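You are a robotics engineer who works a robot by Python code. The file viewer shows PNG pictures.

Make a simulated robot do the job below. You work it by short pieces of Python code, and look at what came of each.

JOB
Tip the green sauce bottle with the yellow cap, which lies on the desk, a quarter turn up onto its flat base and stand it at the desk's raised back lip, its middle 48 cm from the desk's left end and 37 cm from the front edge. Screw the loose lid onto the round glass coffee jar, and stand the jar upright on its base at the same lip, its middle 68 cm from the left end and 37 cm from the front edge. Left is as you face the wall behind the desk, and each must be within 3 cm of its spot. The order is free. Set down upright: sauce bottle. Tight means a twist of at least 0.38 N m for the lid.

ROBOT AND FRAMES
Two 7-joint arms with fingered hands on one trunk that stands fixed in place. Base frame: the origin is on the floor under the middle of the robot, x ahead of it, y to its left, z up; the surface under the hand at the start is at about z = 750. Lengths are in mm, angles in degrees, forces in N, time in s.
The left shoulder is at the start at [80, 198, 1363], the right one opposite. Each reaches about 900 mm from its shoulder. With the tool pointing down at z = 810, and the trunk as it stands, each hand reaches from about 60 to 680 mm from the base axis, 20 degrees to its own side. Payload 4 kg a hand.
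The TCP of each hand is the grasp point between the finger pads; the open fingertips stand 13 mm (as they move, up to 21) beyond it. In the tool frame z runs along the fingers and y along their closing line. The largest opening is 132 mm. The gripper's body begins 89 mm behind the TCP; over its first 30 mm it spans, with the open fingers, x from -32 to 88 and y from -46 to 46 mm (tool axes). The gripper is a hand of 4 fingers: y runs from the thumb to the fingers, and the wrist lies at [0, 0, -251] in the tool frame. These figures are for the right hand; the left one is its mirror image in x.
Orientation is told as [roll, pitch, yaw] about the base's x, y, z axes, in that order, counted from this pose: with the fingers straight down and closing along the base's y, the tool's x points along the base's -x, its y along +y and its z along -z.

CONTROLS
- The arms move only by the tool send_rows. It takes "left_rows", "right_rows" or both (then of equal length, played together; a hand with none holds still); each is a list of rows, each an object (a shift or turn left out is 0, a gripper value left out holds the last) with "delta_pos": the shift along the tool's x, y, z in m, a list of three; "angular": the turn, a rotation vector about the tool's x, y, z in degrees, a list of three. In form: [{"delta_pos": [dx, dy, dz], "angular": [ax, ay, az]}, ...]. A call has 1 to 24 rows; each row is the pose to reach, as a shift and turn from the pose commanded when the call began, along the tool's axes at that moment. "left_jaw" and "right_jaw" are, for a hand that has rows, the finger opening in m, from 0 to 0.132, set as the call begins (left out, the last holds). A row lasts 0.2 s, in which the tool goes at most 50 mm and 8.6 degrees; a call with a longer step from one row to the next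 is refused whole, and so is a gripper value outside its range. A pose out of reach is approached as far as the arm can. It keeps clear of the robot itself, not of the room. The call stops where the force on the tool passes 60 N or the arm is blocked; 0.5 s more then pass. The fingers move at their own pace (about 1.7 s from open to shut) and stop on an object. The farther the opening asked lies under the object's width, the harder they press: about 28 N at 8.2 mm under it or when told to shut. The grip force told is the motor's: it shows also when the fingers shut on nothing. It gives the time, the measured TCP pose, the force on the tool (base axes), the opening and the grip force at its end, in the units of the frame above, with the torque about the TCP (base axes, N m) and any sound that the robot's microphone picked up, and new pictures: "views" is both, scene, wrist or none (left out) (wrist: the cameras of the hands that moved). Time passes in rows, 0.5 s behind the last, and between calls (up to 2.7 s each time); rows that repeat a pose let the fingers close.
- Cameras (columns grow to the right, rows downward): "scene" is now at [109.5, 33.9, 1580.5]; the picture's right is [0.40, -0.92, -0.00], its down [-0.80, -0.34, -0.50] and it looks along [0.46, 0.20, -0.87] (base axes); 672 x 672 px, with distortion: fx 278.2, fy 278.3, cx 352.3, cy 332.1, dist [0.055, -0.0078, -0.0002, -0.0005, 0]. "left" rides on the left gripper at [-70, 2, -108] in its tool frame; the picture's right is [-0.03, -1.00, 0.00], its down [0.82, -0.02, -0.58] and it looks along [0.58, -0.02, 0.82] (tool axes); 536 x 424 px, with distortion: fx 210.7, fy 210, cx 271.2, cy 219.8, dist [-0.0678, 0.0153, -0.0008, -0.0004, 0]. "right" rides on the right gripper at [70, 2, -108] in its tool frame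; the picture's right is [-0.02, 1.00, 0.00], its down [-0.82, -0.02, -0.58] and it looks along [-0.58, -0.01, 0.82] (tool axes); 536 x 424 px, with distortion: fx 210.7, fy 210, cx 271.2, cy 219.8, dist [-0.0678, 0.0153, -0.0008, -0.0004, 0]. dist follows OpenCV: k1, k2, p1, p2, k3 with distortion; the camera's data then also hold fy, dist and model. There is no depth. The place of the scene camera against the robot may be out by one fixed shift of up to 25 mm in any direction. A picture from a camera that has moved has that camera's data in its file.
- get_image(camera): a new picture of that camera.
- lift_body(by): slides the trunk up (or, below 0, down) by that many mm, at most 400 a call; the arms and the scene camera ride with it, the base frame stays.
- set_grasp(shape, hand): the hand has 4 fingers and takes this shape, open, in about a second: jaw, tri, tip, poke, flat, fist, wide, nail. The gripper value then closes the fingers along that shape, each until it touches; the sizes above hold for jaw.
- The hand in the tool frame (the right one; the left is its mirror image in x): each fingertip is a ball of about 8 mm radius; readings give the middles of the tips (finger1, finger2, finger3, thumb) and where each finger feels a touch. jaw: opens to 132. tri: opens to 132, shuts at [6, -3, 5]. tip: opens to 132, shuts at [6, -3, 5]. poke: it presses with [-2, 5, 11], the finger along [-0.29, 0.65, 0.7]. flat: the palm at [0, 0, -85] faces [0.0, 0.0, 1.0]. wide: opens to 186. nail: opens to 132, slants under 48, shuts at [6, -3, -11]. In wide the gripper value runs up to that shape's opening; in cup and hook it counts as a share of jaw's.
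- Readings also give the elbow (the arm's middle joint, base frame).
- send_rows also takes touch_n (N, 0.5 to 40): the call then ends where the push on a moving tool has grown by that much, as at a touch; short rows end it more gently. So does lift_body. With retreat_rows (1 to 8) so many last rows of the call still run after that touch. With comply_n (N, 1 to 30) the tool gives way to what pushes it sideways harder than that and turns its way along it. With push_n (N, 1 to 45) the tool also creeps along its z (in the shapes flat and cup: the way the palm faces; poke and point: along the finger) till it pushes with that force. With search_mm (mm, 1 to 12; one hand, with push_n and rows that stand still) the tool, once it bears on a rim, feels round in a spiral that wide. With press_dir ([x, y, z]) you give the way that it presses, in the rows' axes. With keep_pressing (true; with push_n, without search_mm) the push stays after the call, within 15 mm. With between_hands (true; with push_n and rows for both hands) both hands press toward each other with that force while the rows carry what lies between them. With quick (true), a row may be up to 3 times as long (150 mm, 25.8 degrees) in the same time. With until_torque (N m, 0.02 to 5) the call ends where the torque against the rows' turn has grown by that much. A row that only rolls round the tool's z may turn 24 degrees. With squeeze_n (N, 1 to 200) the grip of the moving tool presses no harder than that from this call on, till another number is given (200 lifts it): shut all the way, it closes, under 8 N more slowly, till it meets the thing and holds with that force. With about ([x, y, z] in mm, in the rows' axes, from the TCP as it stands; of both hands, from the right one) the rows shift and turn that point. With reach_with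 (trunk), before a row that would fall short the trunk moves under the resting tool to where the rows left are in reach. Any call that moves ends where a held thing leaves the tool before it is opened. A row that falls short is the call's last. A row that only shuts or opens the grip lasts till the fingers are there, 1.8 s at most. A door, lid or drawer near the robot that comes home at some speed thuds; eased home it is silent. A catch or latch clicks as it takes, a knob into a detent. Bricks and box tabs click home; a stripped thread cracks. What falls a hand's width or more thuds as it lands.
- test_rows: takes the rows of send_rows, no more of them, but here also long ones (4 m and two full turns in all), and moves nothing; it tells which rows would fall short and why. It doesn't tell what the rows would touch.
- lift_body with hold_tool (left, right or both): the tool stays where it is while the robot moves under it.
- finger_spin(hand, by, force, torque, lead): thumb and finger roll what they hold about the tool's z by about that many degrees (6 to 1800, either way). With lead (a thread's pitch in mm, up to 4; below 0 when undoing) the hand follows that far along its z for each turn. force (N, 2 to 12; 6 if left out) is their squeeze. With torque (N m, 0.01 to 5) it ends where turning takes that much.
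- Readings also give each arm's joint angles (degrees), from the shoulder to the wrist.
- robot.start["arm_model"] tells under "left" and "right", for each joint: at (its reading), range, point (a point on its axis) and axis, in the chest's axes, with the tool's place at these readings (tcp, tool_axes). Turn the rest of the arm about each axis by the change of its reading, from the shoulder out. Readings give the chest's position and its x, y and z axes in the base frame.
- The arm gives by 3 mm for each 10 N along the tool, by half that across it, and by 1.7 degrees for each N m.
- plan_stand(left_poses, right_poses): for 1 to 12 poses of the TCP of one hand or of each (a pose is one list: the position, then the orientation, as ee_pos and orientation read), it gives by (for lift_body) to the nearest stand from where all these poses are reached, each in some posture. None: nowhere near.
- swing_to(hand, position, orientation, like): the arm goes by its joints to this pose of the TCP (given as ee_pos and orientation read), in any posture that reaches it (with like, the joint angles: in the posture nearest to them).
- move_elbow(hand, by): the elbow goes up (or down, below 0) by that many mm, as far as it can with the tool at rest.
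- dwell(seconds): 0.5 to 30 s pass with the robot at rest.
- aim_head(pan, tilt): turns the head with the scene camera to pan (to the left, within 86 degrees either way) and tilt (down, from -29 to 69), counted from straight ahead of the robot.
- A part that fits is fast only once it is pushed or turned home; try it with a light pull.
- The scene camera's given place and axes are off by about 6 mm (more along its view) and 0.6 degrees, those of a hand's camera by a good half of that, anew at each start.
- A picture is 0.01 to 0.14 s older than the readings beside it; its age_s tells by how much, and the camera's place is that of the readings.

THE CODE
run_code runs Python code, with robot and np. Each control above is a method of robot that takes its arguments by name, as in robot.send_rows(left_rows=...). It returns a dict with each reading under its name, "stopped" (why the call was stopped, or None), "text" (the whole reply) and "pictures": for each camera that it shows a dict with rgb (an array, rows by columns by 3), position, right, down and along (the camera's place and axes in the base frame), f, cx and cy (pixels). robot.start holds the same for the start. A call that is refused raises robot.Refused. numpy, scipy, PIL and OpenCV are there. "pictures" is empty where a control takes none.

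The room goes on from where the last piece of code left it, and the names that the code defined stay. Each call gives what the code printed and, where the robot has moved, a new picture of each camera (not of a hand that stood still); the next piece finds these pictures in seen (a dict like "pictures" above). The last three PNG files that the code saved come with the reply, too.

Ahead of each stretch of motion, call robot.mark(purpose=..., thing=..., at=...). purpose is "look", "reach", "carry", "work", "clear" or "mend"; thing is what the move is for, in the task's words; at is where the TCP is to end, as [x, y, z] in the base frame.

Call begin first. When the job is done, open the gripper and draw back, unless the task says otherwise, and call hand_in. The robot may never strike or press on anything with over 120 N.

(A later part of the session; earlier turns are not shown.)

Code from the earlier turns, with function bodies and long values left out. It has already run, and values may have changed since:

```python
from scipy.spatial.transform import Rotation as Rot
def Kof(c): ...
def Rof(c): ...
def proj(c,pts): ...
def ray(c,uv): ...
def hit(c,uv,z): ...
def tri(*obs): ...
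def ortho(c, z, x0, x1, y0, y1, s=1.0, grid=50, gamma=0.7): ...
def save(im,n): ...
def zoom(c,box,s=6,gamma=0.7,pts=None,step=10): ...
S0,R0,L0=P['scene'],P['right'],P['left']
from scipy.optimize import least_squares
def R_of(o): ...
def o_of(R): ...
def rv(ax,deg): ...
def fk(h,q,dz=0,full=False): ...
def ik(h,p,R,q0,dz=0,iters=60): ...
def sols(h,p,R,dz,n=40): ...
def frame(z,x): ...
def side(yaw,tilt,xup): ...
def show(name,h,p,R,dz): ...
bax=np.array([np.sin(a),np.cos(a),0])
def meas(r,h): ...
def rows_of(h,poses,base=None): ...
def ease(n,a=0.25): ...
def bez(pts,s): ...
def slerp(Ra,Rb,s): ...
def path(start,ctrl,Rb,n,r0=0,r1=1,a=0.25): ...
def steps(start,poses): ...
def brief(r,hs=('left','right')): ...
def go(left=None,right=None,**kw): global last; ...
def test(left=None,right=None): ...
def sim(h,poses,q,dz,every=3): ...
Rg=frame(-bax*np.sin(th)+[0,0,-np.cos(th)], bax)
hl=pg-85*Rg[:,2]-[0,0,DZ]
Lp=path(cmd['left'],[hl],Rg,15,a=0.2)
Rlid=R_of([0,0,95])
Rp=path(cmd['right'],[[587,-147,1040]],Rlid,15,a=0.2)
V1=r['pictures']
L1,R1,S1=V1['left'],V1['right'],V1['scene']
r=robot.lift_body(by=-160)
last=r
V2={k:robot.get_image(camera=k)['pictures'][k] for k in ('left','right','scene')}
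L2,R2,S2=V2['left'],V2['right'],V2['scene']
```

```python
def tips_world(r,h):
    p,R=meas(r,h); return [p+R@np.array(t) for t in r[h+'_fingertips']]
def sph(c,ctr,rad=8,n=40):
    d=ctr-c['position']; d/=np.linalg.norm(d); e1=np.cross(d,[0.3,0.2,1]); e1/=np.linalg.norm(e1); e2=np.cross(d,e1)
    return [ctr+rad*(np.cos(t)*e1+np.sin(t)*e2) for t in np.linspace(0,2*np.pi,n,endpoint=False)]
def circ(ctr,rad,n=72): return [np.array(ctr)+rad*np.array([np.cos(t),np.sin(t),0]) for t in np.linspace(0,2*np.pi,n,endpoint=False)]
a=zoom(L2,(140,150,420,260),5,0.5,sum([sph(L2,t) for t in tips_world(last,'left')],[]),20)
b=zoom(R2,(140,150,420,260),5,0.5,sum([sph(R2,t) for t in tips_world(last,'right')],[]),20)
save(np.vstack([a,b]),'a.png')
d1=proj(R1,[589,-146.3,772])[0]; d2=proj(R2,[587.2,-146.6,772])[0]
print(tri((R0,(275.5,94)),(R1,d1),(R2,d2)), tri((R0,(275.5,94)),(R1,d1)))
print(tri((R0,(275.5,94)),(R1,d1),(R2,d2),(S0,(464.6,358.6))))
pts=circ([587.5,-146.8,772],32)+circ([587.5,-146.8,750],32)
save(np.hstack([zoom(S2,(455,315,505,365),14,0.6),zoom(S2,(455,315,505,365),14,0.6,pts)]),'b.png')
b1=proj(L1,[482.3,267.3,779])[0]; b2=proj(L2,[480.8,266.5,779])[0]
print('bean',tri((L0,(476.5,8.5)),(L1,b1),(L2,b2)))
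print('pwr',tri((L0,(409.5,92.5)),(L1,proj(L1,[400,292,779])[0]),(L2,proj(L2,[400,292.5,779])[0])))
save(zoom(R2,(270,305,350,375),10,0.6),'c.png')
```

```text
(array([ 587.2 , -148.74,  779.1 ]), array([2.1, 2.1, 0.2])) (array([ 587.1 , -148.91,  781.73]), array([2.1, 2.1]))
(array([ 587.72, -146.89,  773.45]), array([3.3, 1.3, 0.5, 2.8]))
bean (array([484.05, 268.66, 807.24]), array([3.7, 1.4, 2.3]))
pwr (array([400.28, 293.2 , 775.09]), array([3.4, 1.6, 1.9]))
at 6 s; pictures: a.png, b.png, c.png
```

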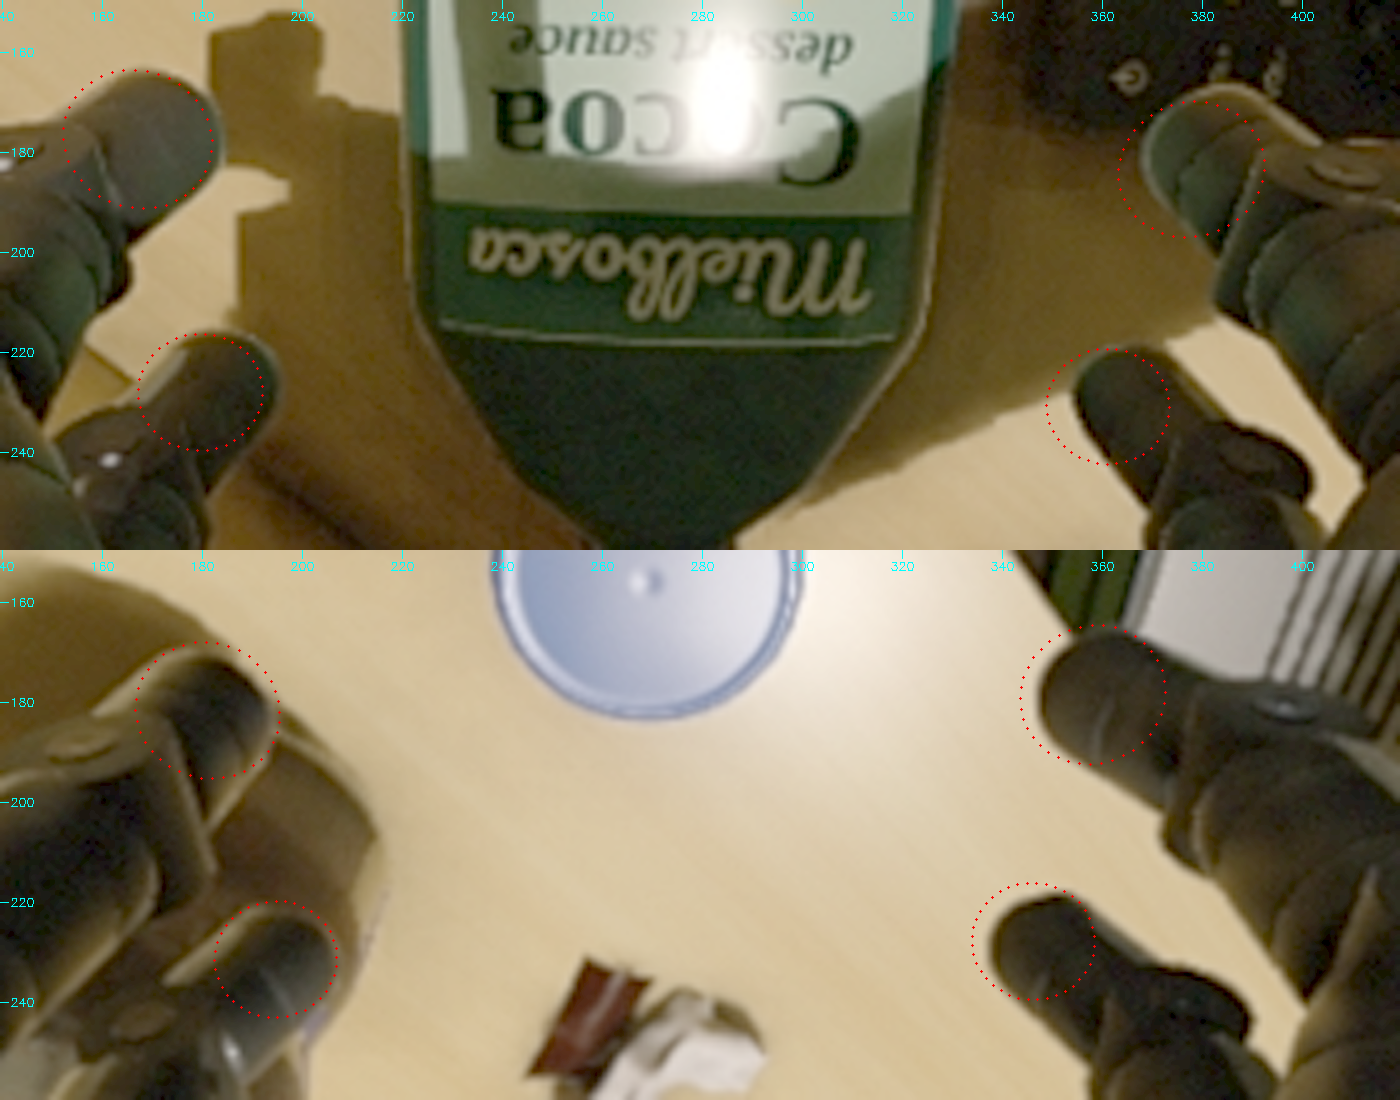

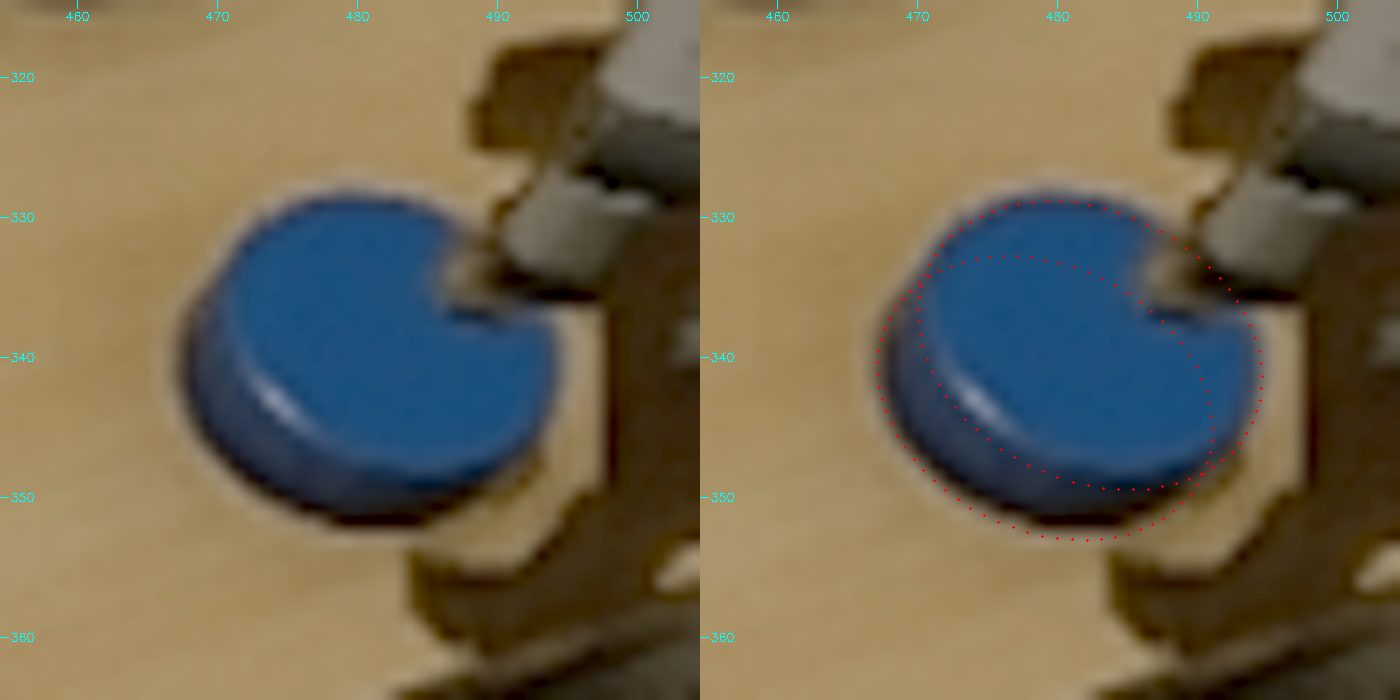

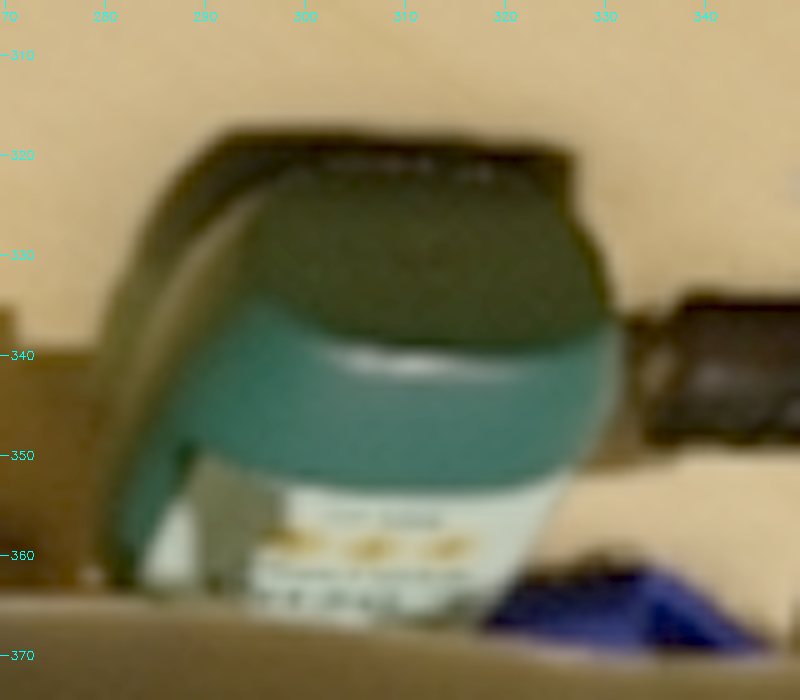

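```python
cmd={h:meas(last,h) for h in ('left','right')}
test([cmd['left']],[cmd['right']])
print(np.round(tips_world(last,'left'),1),np.round(tips_world(last,'right'),1))
pg=np.array([486.6,290,780.]); plid=np.array([588.2,-146.8,768.])
Lp=path(cmd['left'],[pg-35*Rg[:,2],pg],Rg,8,a=0.4)
Rp=path(cmd['right'],[plid+[0,0,50],plid],Rlid,8,a=0.4)
print(steps(cmd['left'],Lp),steps(cmd['right'],Rp)); test(Lp,Rp)
```

```text
every row is in reach
left fingertips at the last pose, as now bent (base frame): [[550.0, 289.0, 851.0], [552.0, 323.0, 841.0], [428.0, 332.0, 841.0], [425.0, 298.0, 851.0]]
right fingertips at the last pose, as now bent (base frame): [[535.0, -170.0, 875.0], [531.0, -135.0, 875.0], [635.0, -126.0, 875.0], [638.0, -161.0, 875.0]]
[[548.2 288.1 853. ]
 [551.8 323.7 841.6]
 [427.2 331.7 841.9]
 [424.5 297.5 852.5]] [[ 535.1 -170.9  875.9]
 [ 532.6 -134.7  875.8]
 [ 635.7 -126.2  876.4]
 [ 638.5 -162.8  875.4]]
(np.float64(13.3), np.float64(0.0)) (np.float64(20.2), np.float64(0.1))
every row is in reach
left fingertips at the last pose, as now bent (base frame): [[548.0, 268.0, 780.0], [550.0, 302.0, 769.0], [426.0, 310.0, 769.0], [423.0, 276.0, 779.0]]
right fingertips at the last pose, as now bent (base frame): [[537.0, -168.0, 762.0], [534.0, -133.0, 762.0], [638.0, -123.0, 762.0], [641.0, -159.0, 762.0]]
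at 6 s; pictures: scene
```

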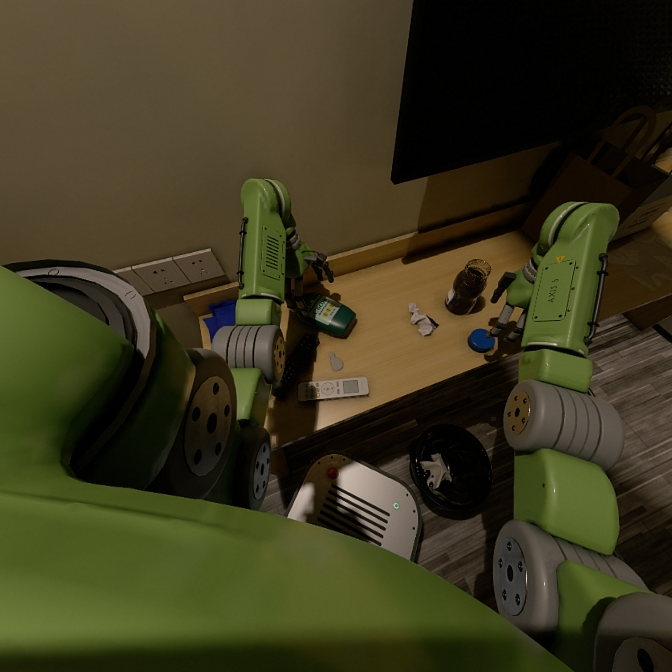

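```python
robot.mark(purpose='reach',thing='green sauce bottle (left hand) and loose lid (right hand)',at=[float(x) for x in pg])
r=go(Lp,Rp,views='both'); V3=r['pictures']
print(np.round(tips_world(last,'left'),1),np.round(tips_world(last,'right'),1))
```

```text
t 8.4 stopped: None
  left [487.3, 289.9, 779.6] [-0.1, -17.0, -94.1] F [0.1, 0.2, 0.0] T [-0.02, -0.01, 0.01] open 108.2 grip 0.0 
     q [21.9, -6.4, 58.5, 51.1, 140.8, 141.9, 103.2]
  right [587.8, -144.3, 766.4] [-0.2, 0.1, 95.2] F [-0.3, -0.7, 0.8] T [0.0, 0.03, 0.02] open 84.9 grip 0.1 
     q [-5.9, 12.3, 47.6, 38.2, 138.6, 120.9, -40.7]
  | left joints allow a turn about the tool's z of: [280.0, -80.0]
  | right joints allow a turn about the tool's z of: [220.0, -140.0]
  | chest position: [4.2, 1.7, 1229.5]
[[547.  266.4 780.8]
 [550.6 301.9 769.4]
 [426.  310.1 769.9]
 [423.3 275.8 780.5]] [[ 537.5 -167.1  761.4]
 [ 534.6 -130.9  761.3]
 [ 637.5 -121.3  762.2]
 [ 640.8 -157.9  761.3]]
at 8 s; pictures: scene, right, left
```

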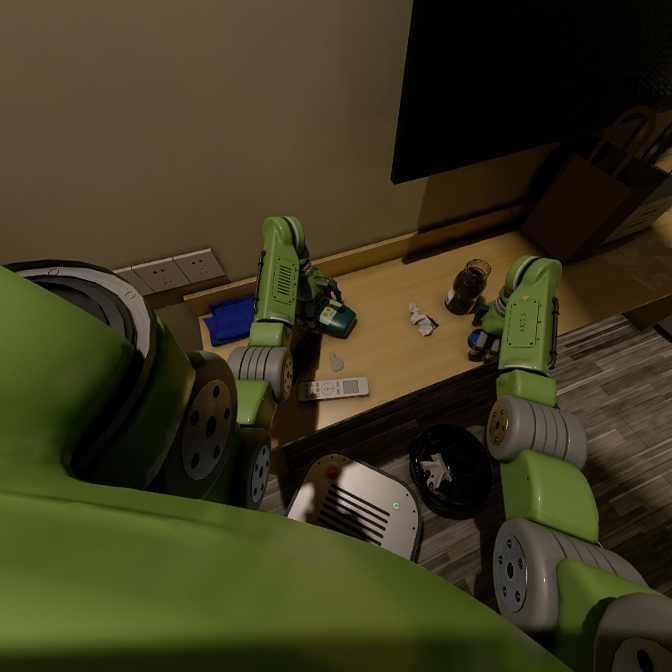

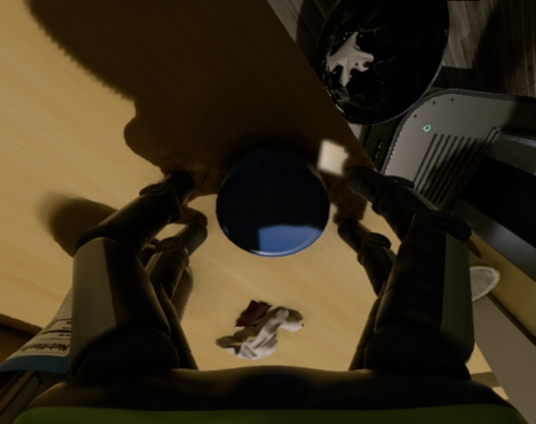

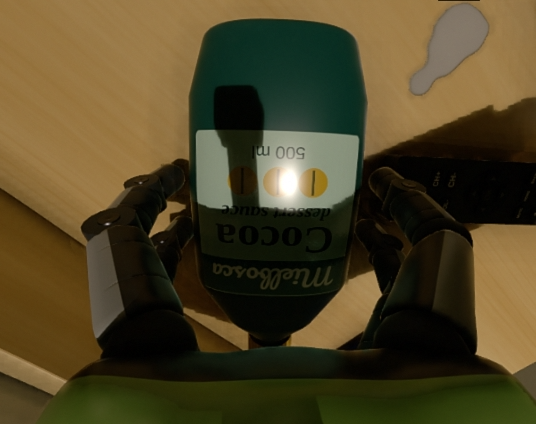

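```python
R3=V3['right']
e=[hit(R3,uv,771) for uv in [(216.5,207),(328.5,205),(272,256.5)]]
print(e,(e[0]+e[1])/2)
save(ortho(R3,771,540,640,-200,-95,8,grid=10,gamma=0.5),'a.png')
robot.mark(purpose='reach',thing='green sauce bottle (left hand) and loose lid (right hand)',at=[float(x) for x in pg])
pr=(cmd['right'][0]+[0,-1.8,1.2],cmd['right'][1])
r=go([cmd['left']]*2,[pr]*2,left_jaw=0.0,right_jaw=0.0,views='both'); V4=r['pictures']
print(r['left_fingertips'],r['right_fingertips'])
```

```text
[array([ 618.71, -147.94,  771.  ]), array([ 554.62, -153.75,  771.  ]), array([ 584.04, -110.31,  771.  ])] [ 586.67 -150.84  771.  ]
t 9.3 stopped: None
  left [487.7, 290.0, 780.6] [-0.1, -17.0, -94.1] F [1.3, 0.1, -0.1] T [-0.01, -0.02, 0.02] open 94.1 grip 0.0 
     q [21.9, -6.4, 58.5, 51.1, 140.9, 141.9, 103.2]
  right [585.9, -147.5, 767.3] [-0.3, 0.1, 95.2] F [-0.5, 0.4, -0.3] T [-0.01, 0.02, 0.0] open 72.3 grip 0.1 
     q [-5.6, 11.8, 48.2, 38.4, 138.4, 121.3, -41.2]
  | left_touch: [[-18.3, 47.8, 6.9], [18.1, 49.1, 3.4], [18.0, -47.2, 3.3], -]
  | left joints allow a turn about the tool's z of: [280.0, -80.0]
  | right joints allow a turn about the tool's z of: [220.0, -140.0]
  | chest position: [4.6, 1.8, 1229.5]
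[[-17.6, 55.2, 4.4], [18.1, 55.4, 4.7], [17.9, -53.7, 4.5], [-17.5, -56.1, 5.2]] [[17.5, 42.8, 4.4], [-18.2, 43.4, 4.9], [-18.6, -43.5, 5.4], [17.2, -44.2, 4.6]]
at 9 s; pictures: scene, right, left, a.png
```

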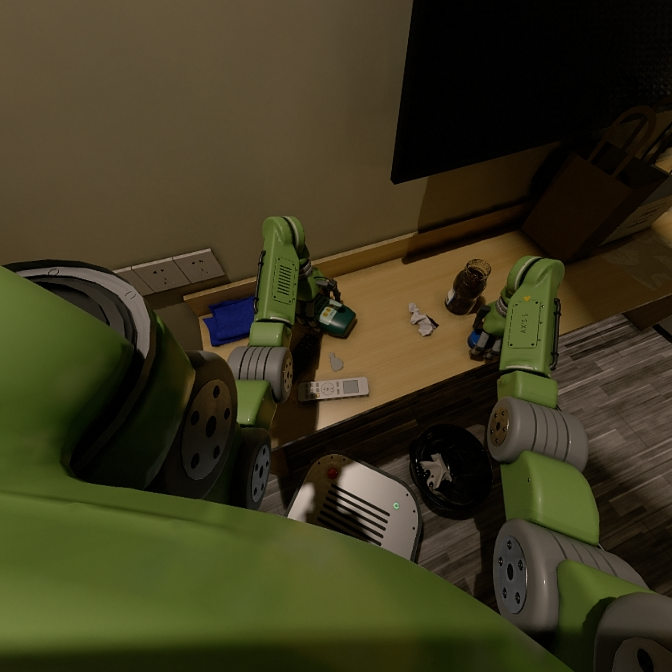

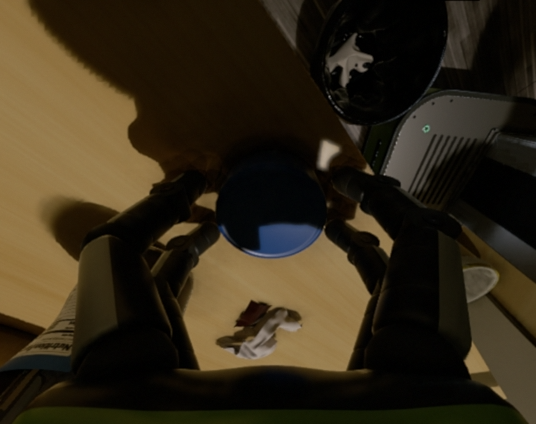

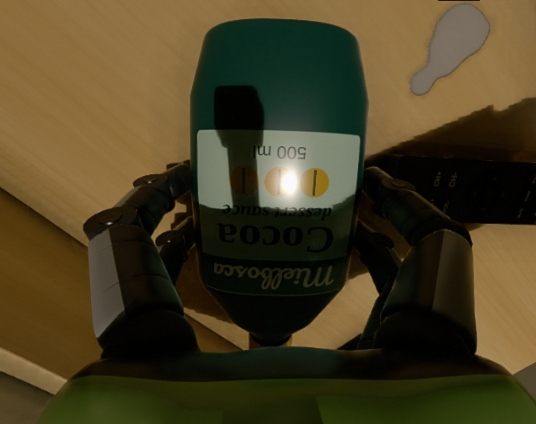

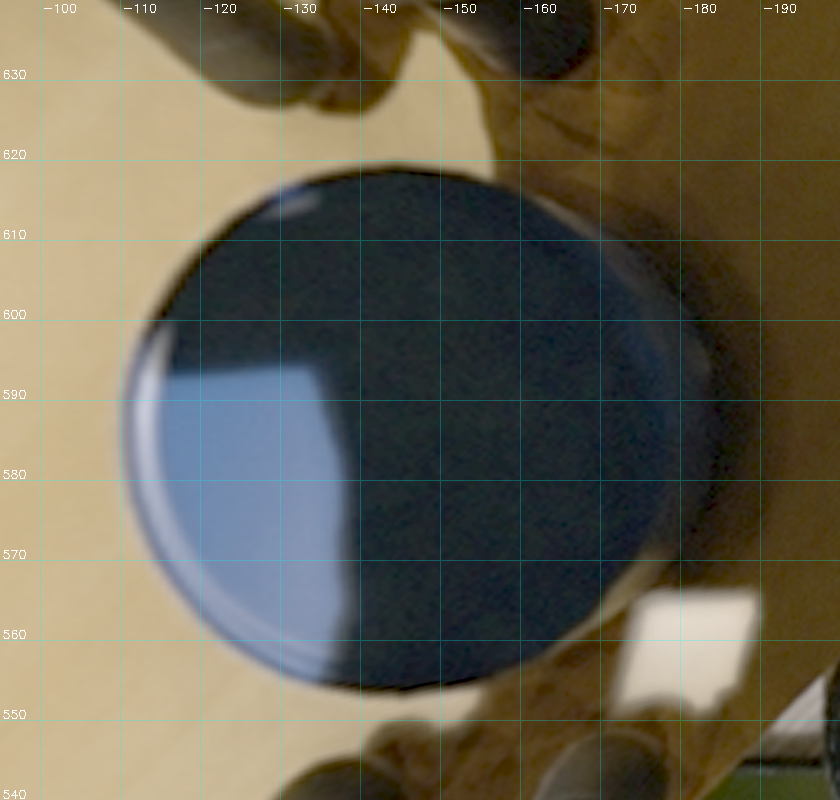

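```python
r=robot.get_image(camera='right'); print(r['text'])
```

```text
taken
at 10 s; pictures: none, as the robot has not moved
```

```python
r=go([cmd['left']],[cmd['right']],views='wrist'); V4=r['pictures']
print(r['left_fingertips'],r['right_fingertips'])
```

```text
t 10.4 stopped: None
  left [487.3, 290.0, 780.7] [0.0, -17.2, -94.1] F [0.1, 0.8, 0.5] T [-0.18, 0.02, -0.02] open 85.0 grip 27.6 
     q [22.1, -6.3, 58.4, 50.9, 141.0, 142.1, 103.0]
  right [585.8, -147.4, 767.3] [-0.3, 0.1, 95.2] F [0.5, -0.5, -0.1] T [0.0, 0.0, 0.0] open 50.5 grip 27.5 
     q [-5.6, 11.8, 48.2, 38.4, 138.4, 121.3, -41.2]
  | left_mean force: [0.62, 0.18, 0.08]
  | left_touch: [[-17.7, 48.0, 5.9], [18.2, 48.5, 4.4], [17.2, -47.0, 4.1], [-18.0, -46.5, 6.2]]
  | right_mean force: [-0.03, -0.13, -0.06]
  | right_touch: [[15.4, 29.4, 4.7], [-16.4, 27.2, 4.9], [-15.7, -27.7, 4.9], [16.3, -28.9, 4.3]]
  | left joints allow a turn about the tool's z of: [280.0, -80.0]
  | right joints allow a turn about the tool's z of: [220.0, -140.0]
  | chest position: [4.4, 1.8, 1229.5]
[[-18.1, 53.2, 5.6], [18.0, 53.6, 6.1], [18.4, -50.5, 5.1], [-18.6, -51.5, 5.0]] [[18.2, 32.6, 4.6], [-18.4, 30.6, 4.2], [-17.6, -33.1, 4.7], [19.4, -33.4, 4.5]]
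at 10 s; pictures: scene, right, left
```

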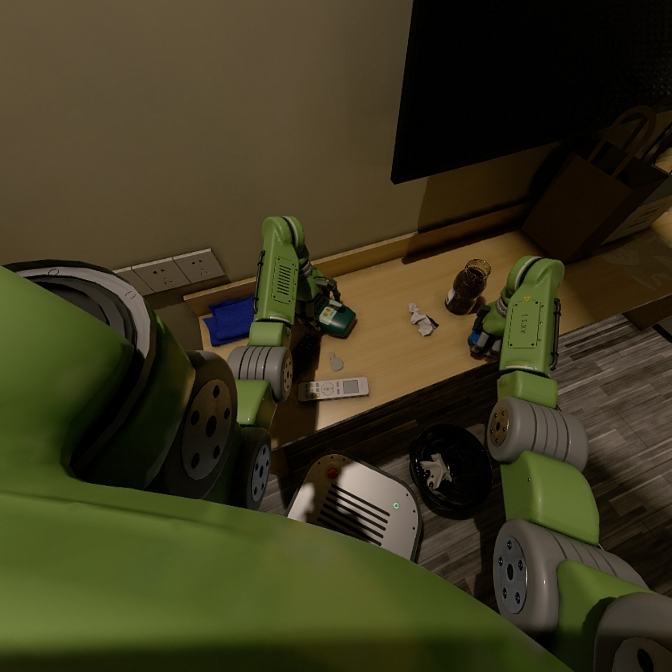

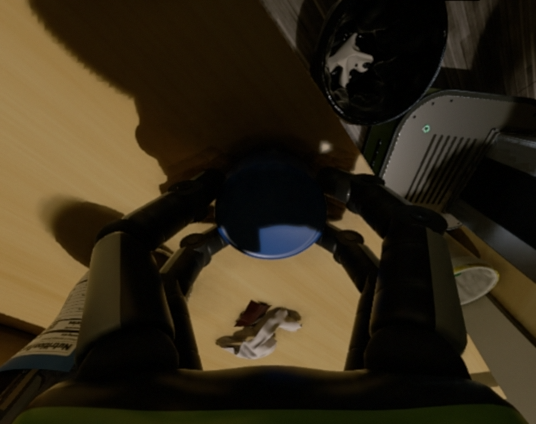

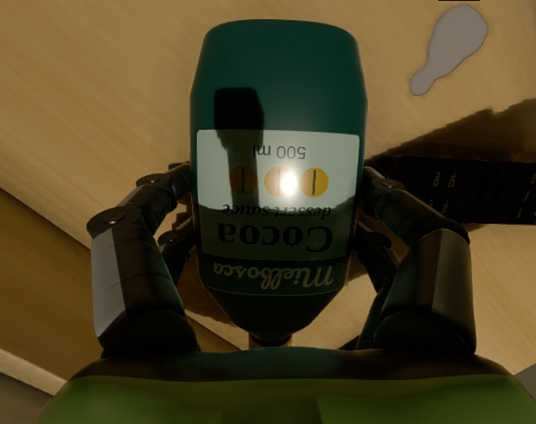

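```python
pG,RG=meas(last,'left')
B0=np.array([np.cross(bax,[0,0,1]),bax,[0,0,1.]]).T   # bottle axes lying: width, long, thickness
vdir=np.array([1,1,0])/np.sqrt(2); udir=np.array([1,-1,0])/np.sqrt(2)
B1=np.array([np.cross([0,0,1],-vdir),[0,0,1.],-vdir]).T
M=B1@B0.T; Rpl=M@cmd['left'][1]
bc=np.array([486.6,290,779.])
bpts=np.array([bc+B0@[w,l,t] for w,l,t in [(sw*37,-91,st*24) for sw in(-1,1) for st in (-1,1)]+[(sw*46,l,st*29) for sw in(-1,1) for st in (-1,1) for l in(-62,45)]+[(sw*17,128,st*17) for sw in(-1,1) for st in (-1,1)]])
bt=(bpts-pG)@RG
vv=lambda p:(p[...,0]+p[...,1]-351)/np.sqrt(2)
uu=lambda p:(p[...,0]-p[...,1]+277)/np.sqrt(2)
ph=np.array([637,235,853.])
Lp=path(cmd['left'],[pG+[0,0,70],pG+[-5,-15,125],ph+[-50,-40,40],ph+[0,0,22],ph],Rpl,22,0.1,0.92,a=0.2)
pw=np.array([668,-178,955.])
p0=cmd['right'][0]
Rp=path(cmd['right'],[p0+[0,0,90],p0+[0,-10,170],pw],R_of([0,0,105]),22,0.2,1)
print(steps(cmd['left'],Lp),steps(cmd['right'],Rp),o_of(Rpl))
for (p,R),(p2,_) in zip(Lp,Rp):
    w=bt@R.T+p; print(p.round(0),'minz',w[:,2].min().round(0),'maxv',vv(w).max().round(0),'cam z',(p+R@[-88,0,-89])[2].round(0),'wrist v',vv(p-251*R[:,2]).round(0),'|',p2.round(0))
test(Lp,Rp)
```

```text
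(np.float64(15.5), np.float64(6.3)) (np.float64(14.0), np.float64(0.7)) [  -0.   73. -135.]
[487. 290. 785.] minz 754.0 maxv 408.0 cam z 896.0 wrist v 356.0 | [ 588. -149.  773.]
[487. 290. 794.] minz 763.0 maxv 408.0 cam z 905.0 wrist v 356.0 | [ 588. -149.  779.]
[487. 289. 807.] minz 776.0 maxv 408.0 cam z 917.0 wrist v 356.0 | [ 588. -149.  788.]
[488. 287. 822.] minz 787.0 maxv 409.0 cam z 930.0 wrist v 343.0 | [ 588. -149.  800.]
[491. 283. 837.] minz 794.0 maxv 411.0 cam z 937.0 wrist v 320.0 | [ 589. -149.  813.]
[495. 278. 849.] minz 799.0 maxv 413.0 cam z 942.0 wrist v 297.0 | [ 589. -150.  827.]
[502. 273. 860.] minz 801.0 maxv 413.0 cam z 944.0 wrist v 274.0 | [ 590. -151.  841.]
[510. 266. 869.] minz 801.0 maxv 413.0 cam z 942.0 wrist v 251.0 | [ 591. -152.  854.]
[520. 259. 875.] minz 801.0 maxv 412.0 cam z 938.0 wrist v 230.0 | [ 593. -153.  867.]
[532. 252. 880.] minz 799.0 maxv 411.0 cam z 931.0 wrist v 210.0 | [ 595. -154.  879.]
[545. 245. 883.] minz 796.0 maxv 410.0 cam z 922.0 wrist v 193.0 | [ 598. -156.  890.]
[559. 239. 884.] minz 793.0 maxv 409.0 cam z 911.0 wrist v 177.0 | [ 602. -158.  901.]
[573. 235. 884.] minz 789.0 maxv 407.0 cam z 897.0 wrist v 163.0 | [ 606. -160.  911.]
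[587. 231. 882.] minz 785.0 maxv 405.0 cam z 883.0 wrist v 152.0 | [ 612. -162.  920.]
[600. 229. 879.] minz 782.0 maxv 403.0 cam z 867.0 wrist v 143.0 | [ 618. -164.  928.]
[611. 229. 876.] minz 778.0 maxv 400.0 cam z 851.0 wrist v 136.0 | [ 626. -166.  936.]
[621. 230. 871.] minz 775.0 maxv 396.0 cam z 835.0 wrist v 131.0 | [ 634. -169.  942.]
[629. 231. 866.] minz 772.0 maxv 396.0 cam z 818.0 wrist v 127.0 | [ 644. -172.  947.]
[634. 233. 861.] minz 770.0 maxv 396.0 cam z 803.0 wrist v 125.0 | [ 652. -174.  951.]
[636. 234. 857.] minz 766.0 maxv 398.0 cam z 799.0 wrist v 127.0 | [ 660. -176.  953.]
[637. 235. 855.] minz 763.0 maxv 399.0 cam z 796.0 wrist v 128.0 | [ 665. -177.  954.]
[637. 235. 853.] minz 762.0 maxv 399.0 cam z 795.0 wrist v 128.0 | [ 668. -178.  955.]
every row is in reach
left fingertips at the last pose, as now bent (base frame): [[675.0, 198.0, 834.0], [683.0, 205.0, 868.0], [609.0, 279.0, 868.0], [602.0, 271.0, 833.0]]
right fingertips at the last pose, as now bent (base frame): [[640.0, -203.0, 949.0], [632.0, -168.0, 949.0], [693.0, -151.0, 949.0], [704.0, -186.0, 950.0]]
at 10 s; pictures: scene
```

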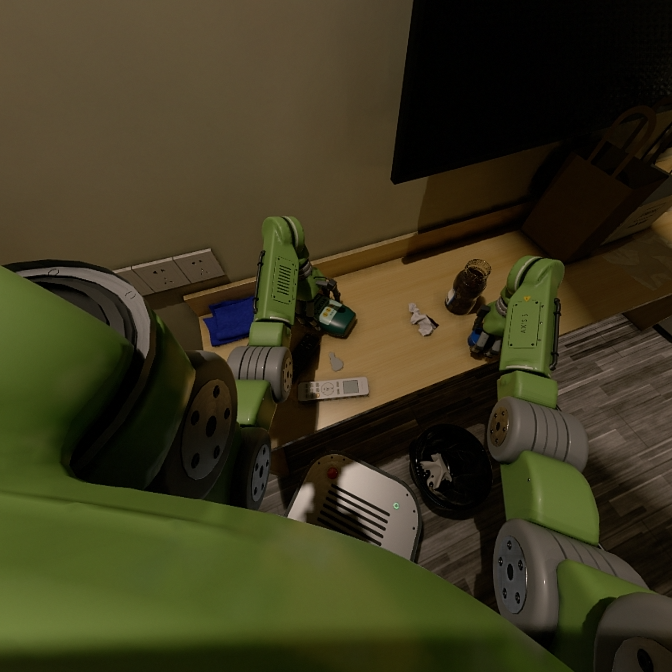

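```python
robot.mark(purpose='carry',thing='green sauce bottle (left hand); loose lid lifted toward the jar (right hand)',at=[637.,235.,853.])
r=go(Lp,Rp,views='both'); V5=r['pictures']
print(r['left_fingertips'],r['right_fingertips'])
p,R=meas(r,'left'); w=bt@R.T+p
save(np.hstack([zoom(V5['scene'],(310,200,430,330),6,0.6),zoom(V5['scene'],(310,200,430,330),6,0.6,w)]),'a.png')
save(np.hstack([zoom(V4['left'],(130,0,430,380),2,0.6,step=50),zoom(V5['left'],(130,0,430,380),2,0.6,step=50)]),'b.png')
```

```text
t 16.0 stopped: None
  left [637.7, 235.1, 852.3] [0.1, 72.9, -134.6] F [0.2, 0.3, -4.1] T [-0.01, 0.0, 0.0] open 84.3 grip 27.6 
     q [-19.1, -6.9, 39.4, 61.2, 87.8, 78.8, 146.1]
  right [667.9, -176.5, 953.9] [-0.2, -0.3, 105.4] F [0.2, 0.1, 0.5] T [-0.01, 0.01, 0.0] open 50.0 grip 28.4 
     q [-1.8, 42.9, 47.5, 17.7, 128.1, 137.8, -65.8]
  | left_touch: [[-17.7, 47.2, 5.6], [18.8, 48.6, 4.0], [17.2, -46.5, 3.1], [-18.5, -47.2, 5.5]]
  | right_touch: [[15.8, 29.1, 4.7], [-15.5, 26.9, 4.0], [-15.7, -27.5, 4.8], [16.1, -29.4, 3.6]]
  | left joints allow a turn about the tool's z of: [340.0, -30.0]
  | right joints allow a turn about the tool's z of: [260.0, -110.0]
  | chest position: [4.0, -1.5, 1233.8]
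[[-18.2, 51.8, 4.3], [18.0, 53.6, 6.1], [18.4, -50.5, 5.1], [-18.8, -51.3, 6.0]] [[18.2, 32.6, 4.6], [-18.4, 30.6, 4.2], [-17.6, -33.1, 4.7], [19.4, -33.4, 4.5]]
at 16 s; pictures: scene, right, left, a.png, b.png
```

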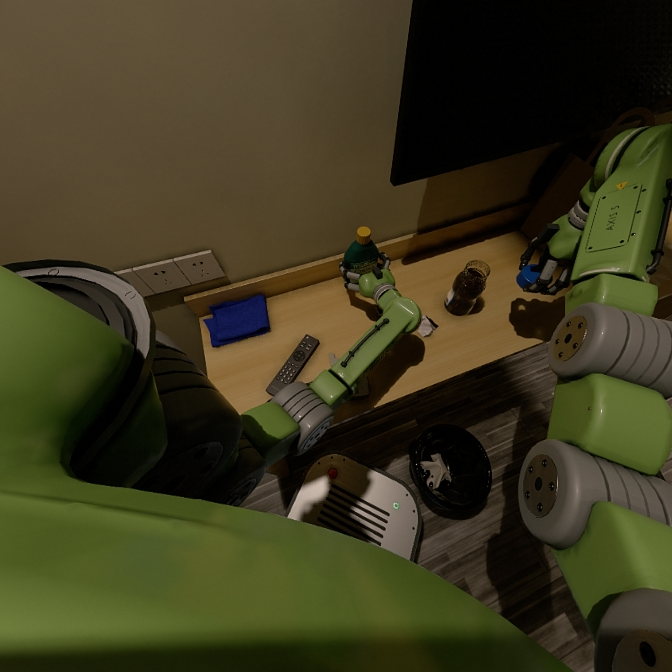

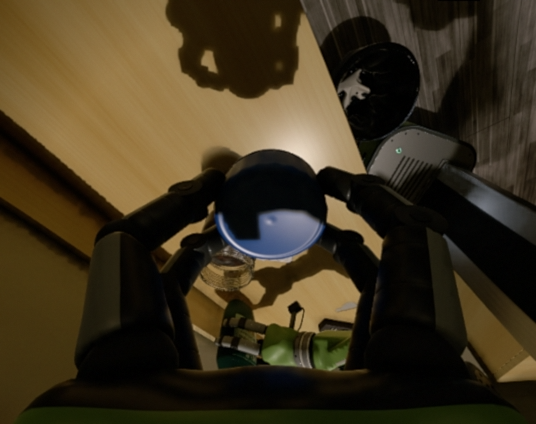

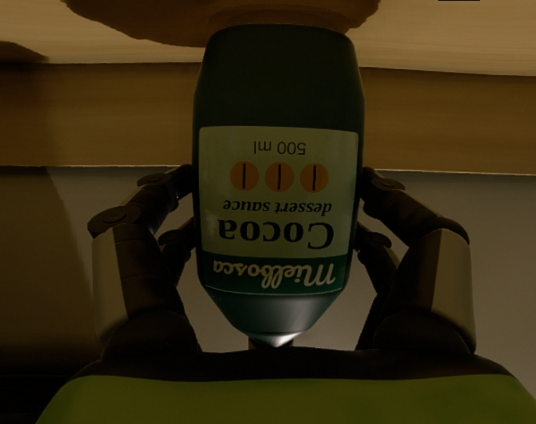

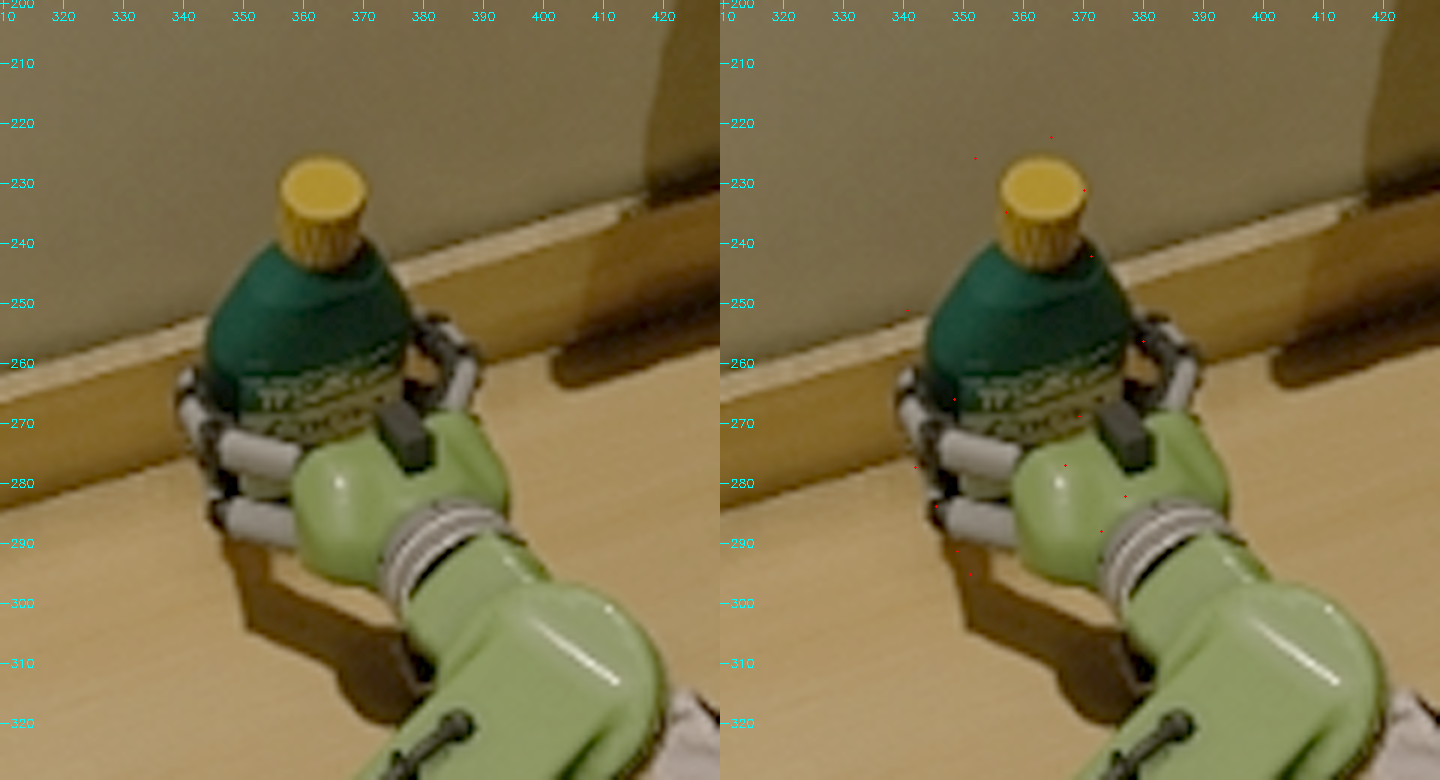

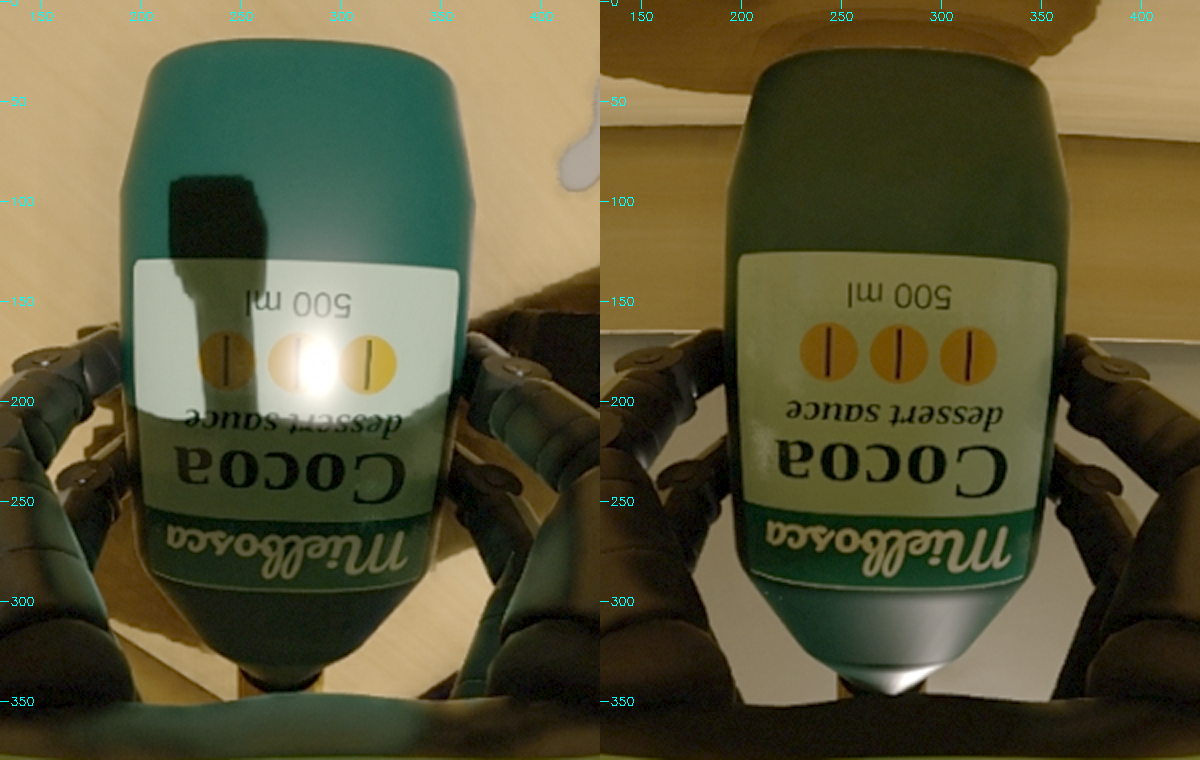

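```python
L4,L5=V4['left'],V5['left']
def surf(c,uv):
    # ray against the lying bottle's body (superellipse section)
    d=ray(c,uv); ts=np.arange(40,260,0.1); Q=(c['position']+ts[:,None]*d-np.array([484.7,290,779.]))@B0
    ins=(np.abs(Q[:,0]/46)**2.8+np.abs(Q[:,2]/29)**2.8)<1
    return c['position']+ts[np.argmax(ins)]*d
m=[((196.5,130),(199.5,127)),((359,135),(358,132)),((242.5,179.5),(243.7,175.2)),((313.5,182),(314,177.5)),((203,255.5),(203,252.5)),((345,260),(346.5,258)),((208,288),(207.5,286.5)),((339,290.5),(340.5,290.5)),((254,151),(255,147)),((305,151),(305,148))]
X=np.array([surf(L4,a) for a,b in m]); Xt=(X-pG)@RG
p5,R5=meas(last,'left')
def f(x):
    Rr=Rot.from_rotvec(x[:3],degrees=True).as_matrix()
    return (proj(L5,(Xt@Rr.T+x[3:])@R5.T+p5)-np.array([b for a,b in m])).ravel()
s=least_squares(f,np.zeros(6)); print(s.x,np.abs(s.fun).max())
Rr=Rot.from_rotvec(s.x[:3],degrees=True).as_matrix()
ax=R5@Rr@RG.T@bax; print('axis',ax.round(3),'lean v',np.degrees(ax@vdir),'lean u',np.degrees(ax@udir))
w=(bt@Rr.T+s.x[3:])@R5.T+p5; print(w[:4].round(1),w[:4].mean(0),w[-4:].mean(0))
print('cap top from scene',hit(V5['scene'],(363.2,231),w[-4:,2].mean()))
Rw=V5['right']
save(np.hstack([zoom(Rw,(190,230,370,380),6,0.5,w,20)]),'a.png')
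```

```text
[ 0.41  2.82  0.02 -0.2  -0.61  0.79] 1.032488386601699
axis [-0.04 -0.04  1.  ] lean v -2.918849519599883 lean u 0.034421743805059905
[[632.  284.  762.3]
 [598.5 249.7 759.8]
 [684.9 232.3 762.3]
 [651.4 198.  759.8]] [641.68 241.04 761.03] [633.89 233.06 979.75]
cap top from scene [632.81 228.98 979.75]
at 16 s; pictures: a.png
```

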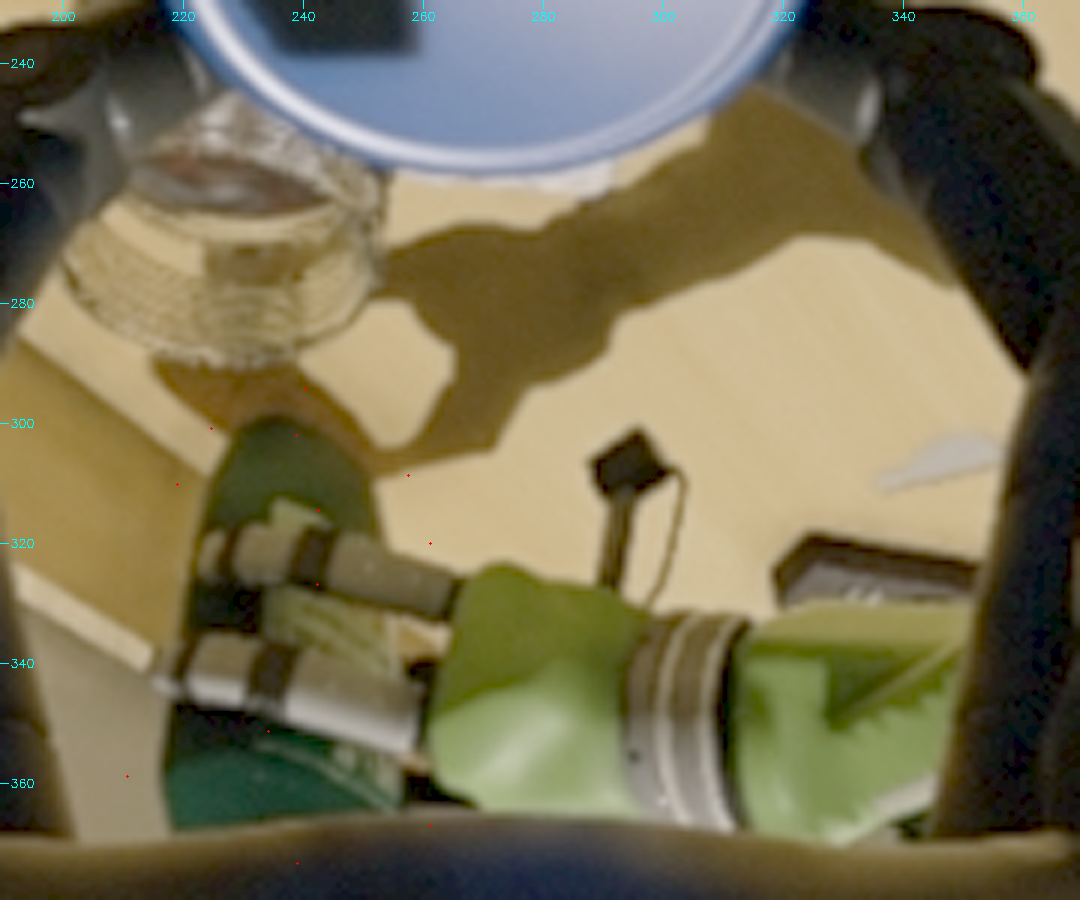

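```python
axis=np.cross(ax,[0,0,1]); Rc=rv(axis,np.degrees(np.arcsin(np.linalg.norm(axis))))
p0,R0c=cmd['left']; Rn=Rc@R0c
Lp=[(p0+[0,0,-3],slerp(R0c,Rn,0.5)),(p0+[0,0,-6],Rn)]+[(p0+[0,0,-6-2*i],Rn) for i in range(1,7)]
robot.mark(purpose='carry',thing='green sauce bottle',at=[637.,235.,841.])
r=go(Lp,touch_n=3.5,views='both'); V6=r['pictures']
```

```text
t 18.0 stopped: stopped in row 7 (left hand): the force on the tool changed by as much as was asked; the commanded pose now lies on the row's line, as far along as the tool got
  left [637.4, 234.6, 840.2] [0.1, 70.4, -134.6] F [-0.3, 0.9, -3.3] T [0.0, 0.03, 0.01] open 84.3 grip 28.2 
     q [-18.6, -6.4, 39.3, 60.6, 90.7, 78.9, 144.8]
  | left_touch: [[-18.3, 47.3, 6.3], [18.6, 48.0, 4.1], [18.0, -47.2, 4.3], [-17.9, -47.3, 5.9]]
  | right_touch: [[15.9, 28.8, 4.8], [-15.5, 27.1, 6.2], [-15.5, -28.6, 4.1], [16.7, -29.3, 4.4]]
  | left joints allow a turn about the tool's z of: [340.0, -30.0]
  | chest position: [3.8, -1.5, 1233.8]
  | stopped in row 7 (left hand): the force on the tool changed by as much as was asked; the commanded pose now lies on the row's line, as far along as the tool got
at 18 s; pictures: scene, left
```

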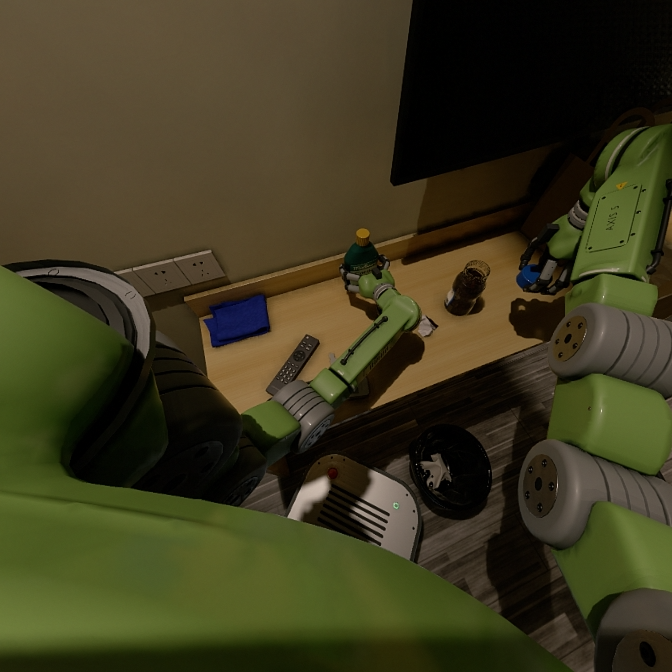

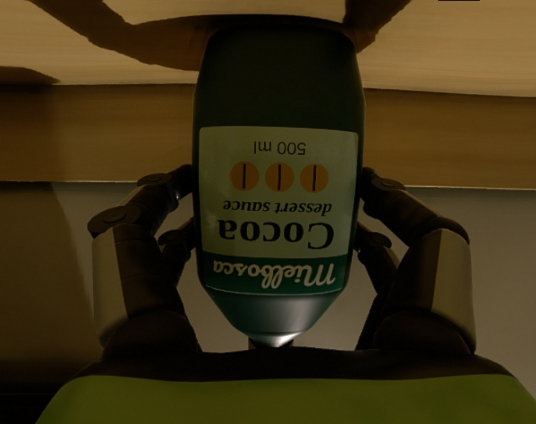

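```python
robot.mark(purpose='clear',thing='green sauce bottle',at=[637.,235.,839.])
p0,R0c=cmd['left']
r=go([(p0+[0,0,-1],R0c)]*4,left_jaw=0.120,views='both'); V7=r['pictures']
J=np.array([690,-62,911.])
def jarpts(J,rb=38,rr=28):
    return circ(J,rr)+circ([J[0],J[1],752],rb)+circ([J[0],J[1],865],rb)
a=zoom(R0,(285,120,375,210),7,0.7,jarpts(J)); b=zoom(V5['right'],(185,215,275,305),7,0.7,jarpts(J))
c_=zoom(V7['scene'],(435,252,505,322),9,0.6,jarpts(J)); d=zoom(R1,(165,135,255,225),7,0.7,jarpts(J))
save(np.vstack([np.hstack([a,b]),np.hstack([c_,d])]),'a.png')
```

```text
t 20.5 stopped: None
  left [636.8, 234.5, 841.1] [0.1, 70.5, -134.7] F [-0.4, 1.0, -0.4] T [-0.01, -0.01, 0.01] open 120.3 grip 0.1 
     q [-18.7, -6.4, 39.2, 60.5, 90.5, 78.9, 145.1]
  | left_mean force: [-0.15, 0.23, 0.06]
  | right_mean force: [-0.13, -0.35, -0.12]
  | right_touch: [[16.1, 28.6, 4.2], [-15.7, 27.1, 4.7], [-15.7, -28.0, 4.2], [17.2, -29.3, 4.4]]
  | left joints allow a turn about the tool's z of: [340.0, -30.0]
  | chest position: [3.9, 1.3, 1232.1]
at 20 s; pictures: scene, left, a.png
```

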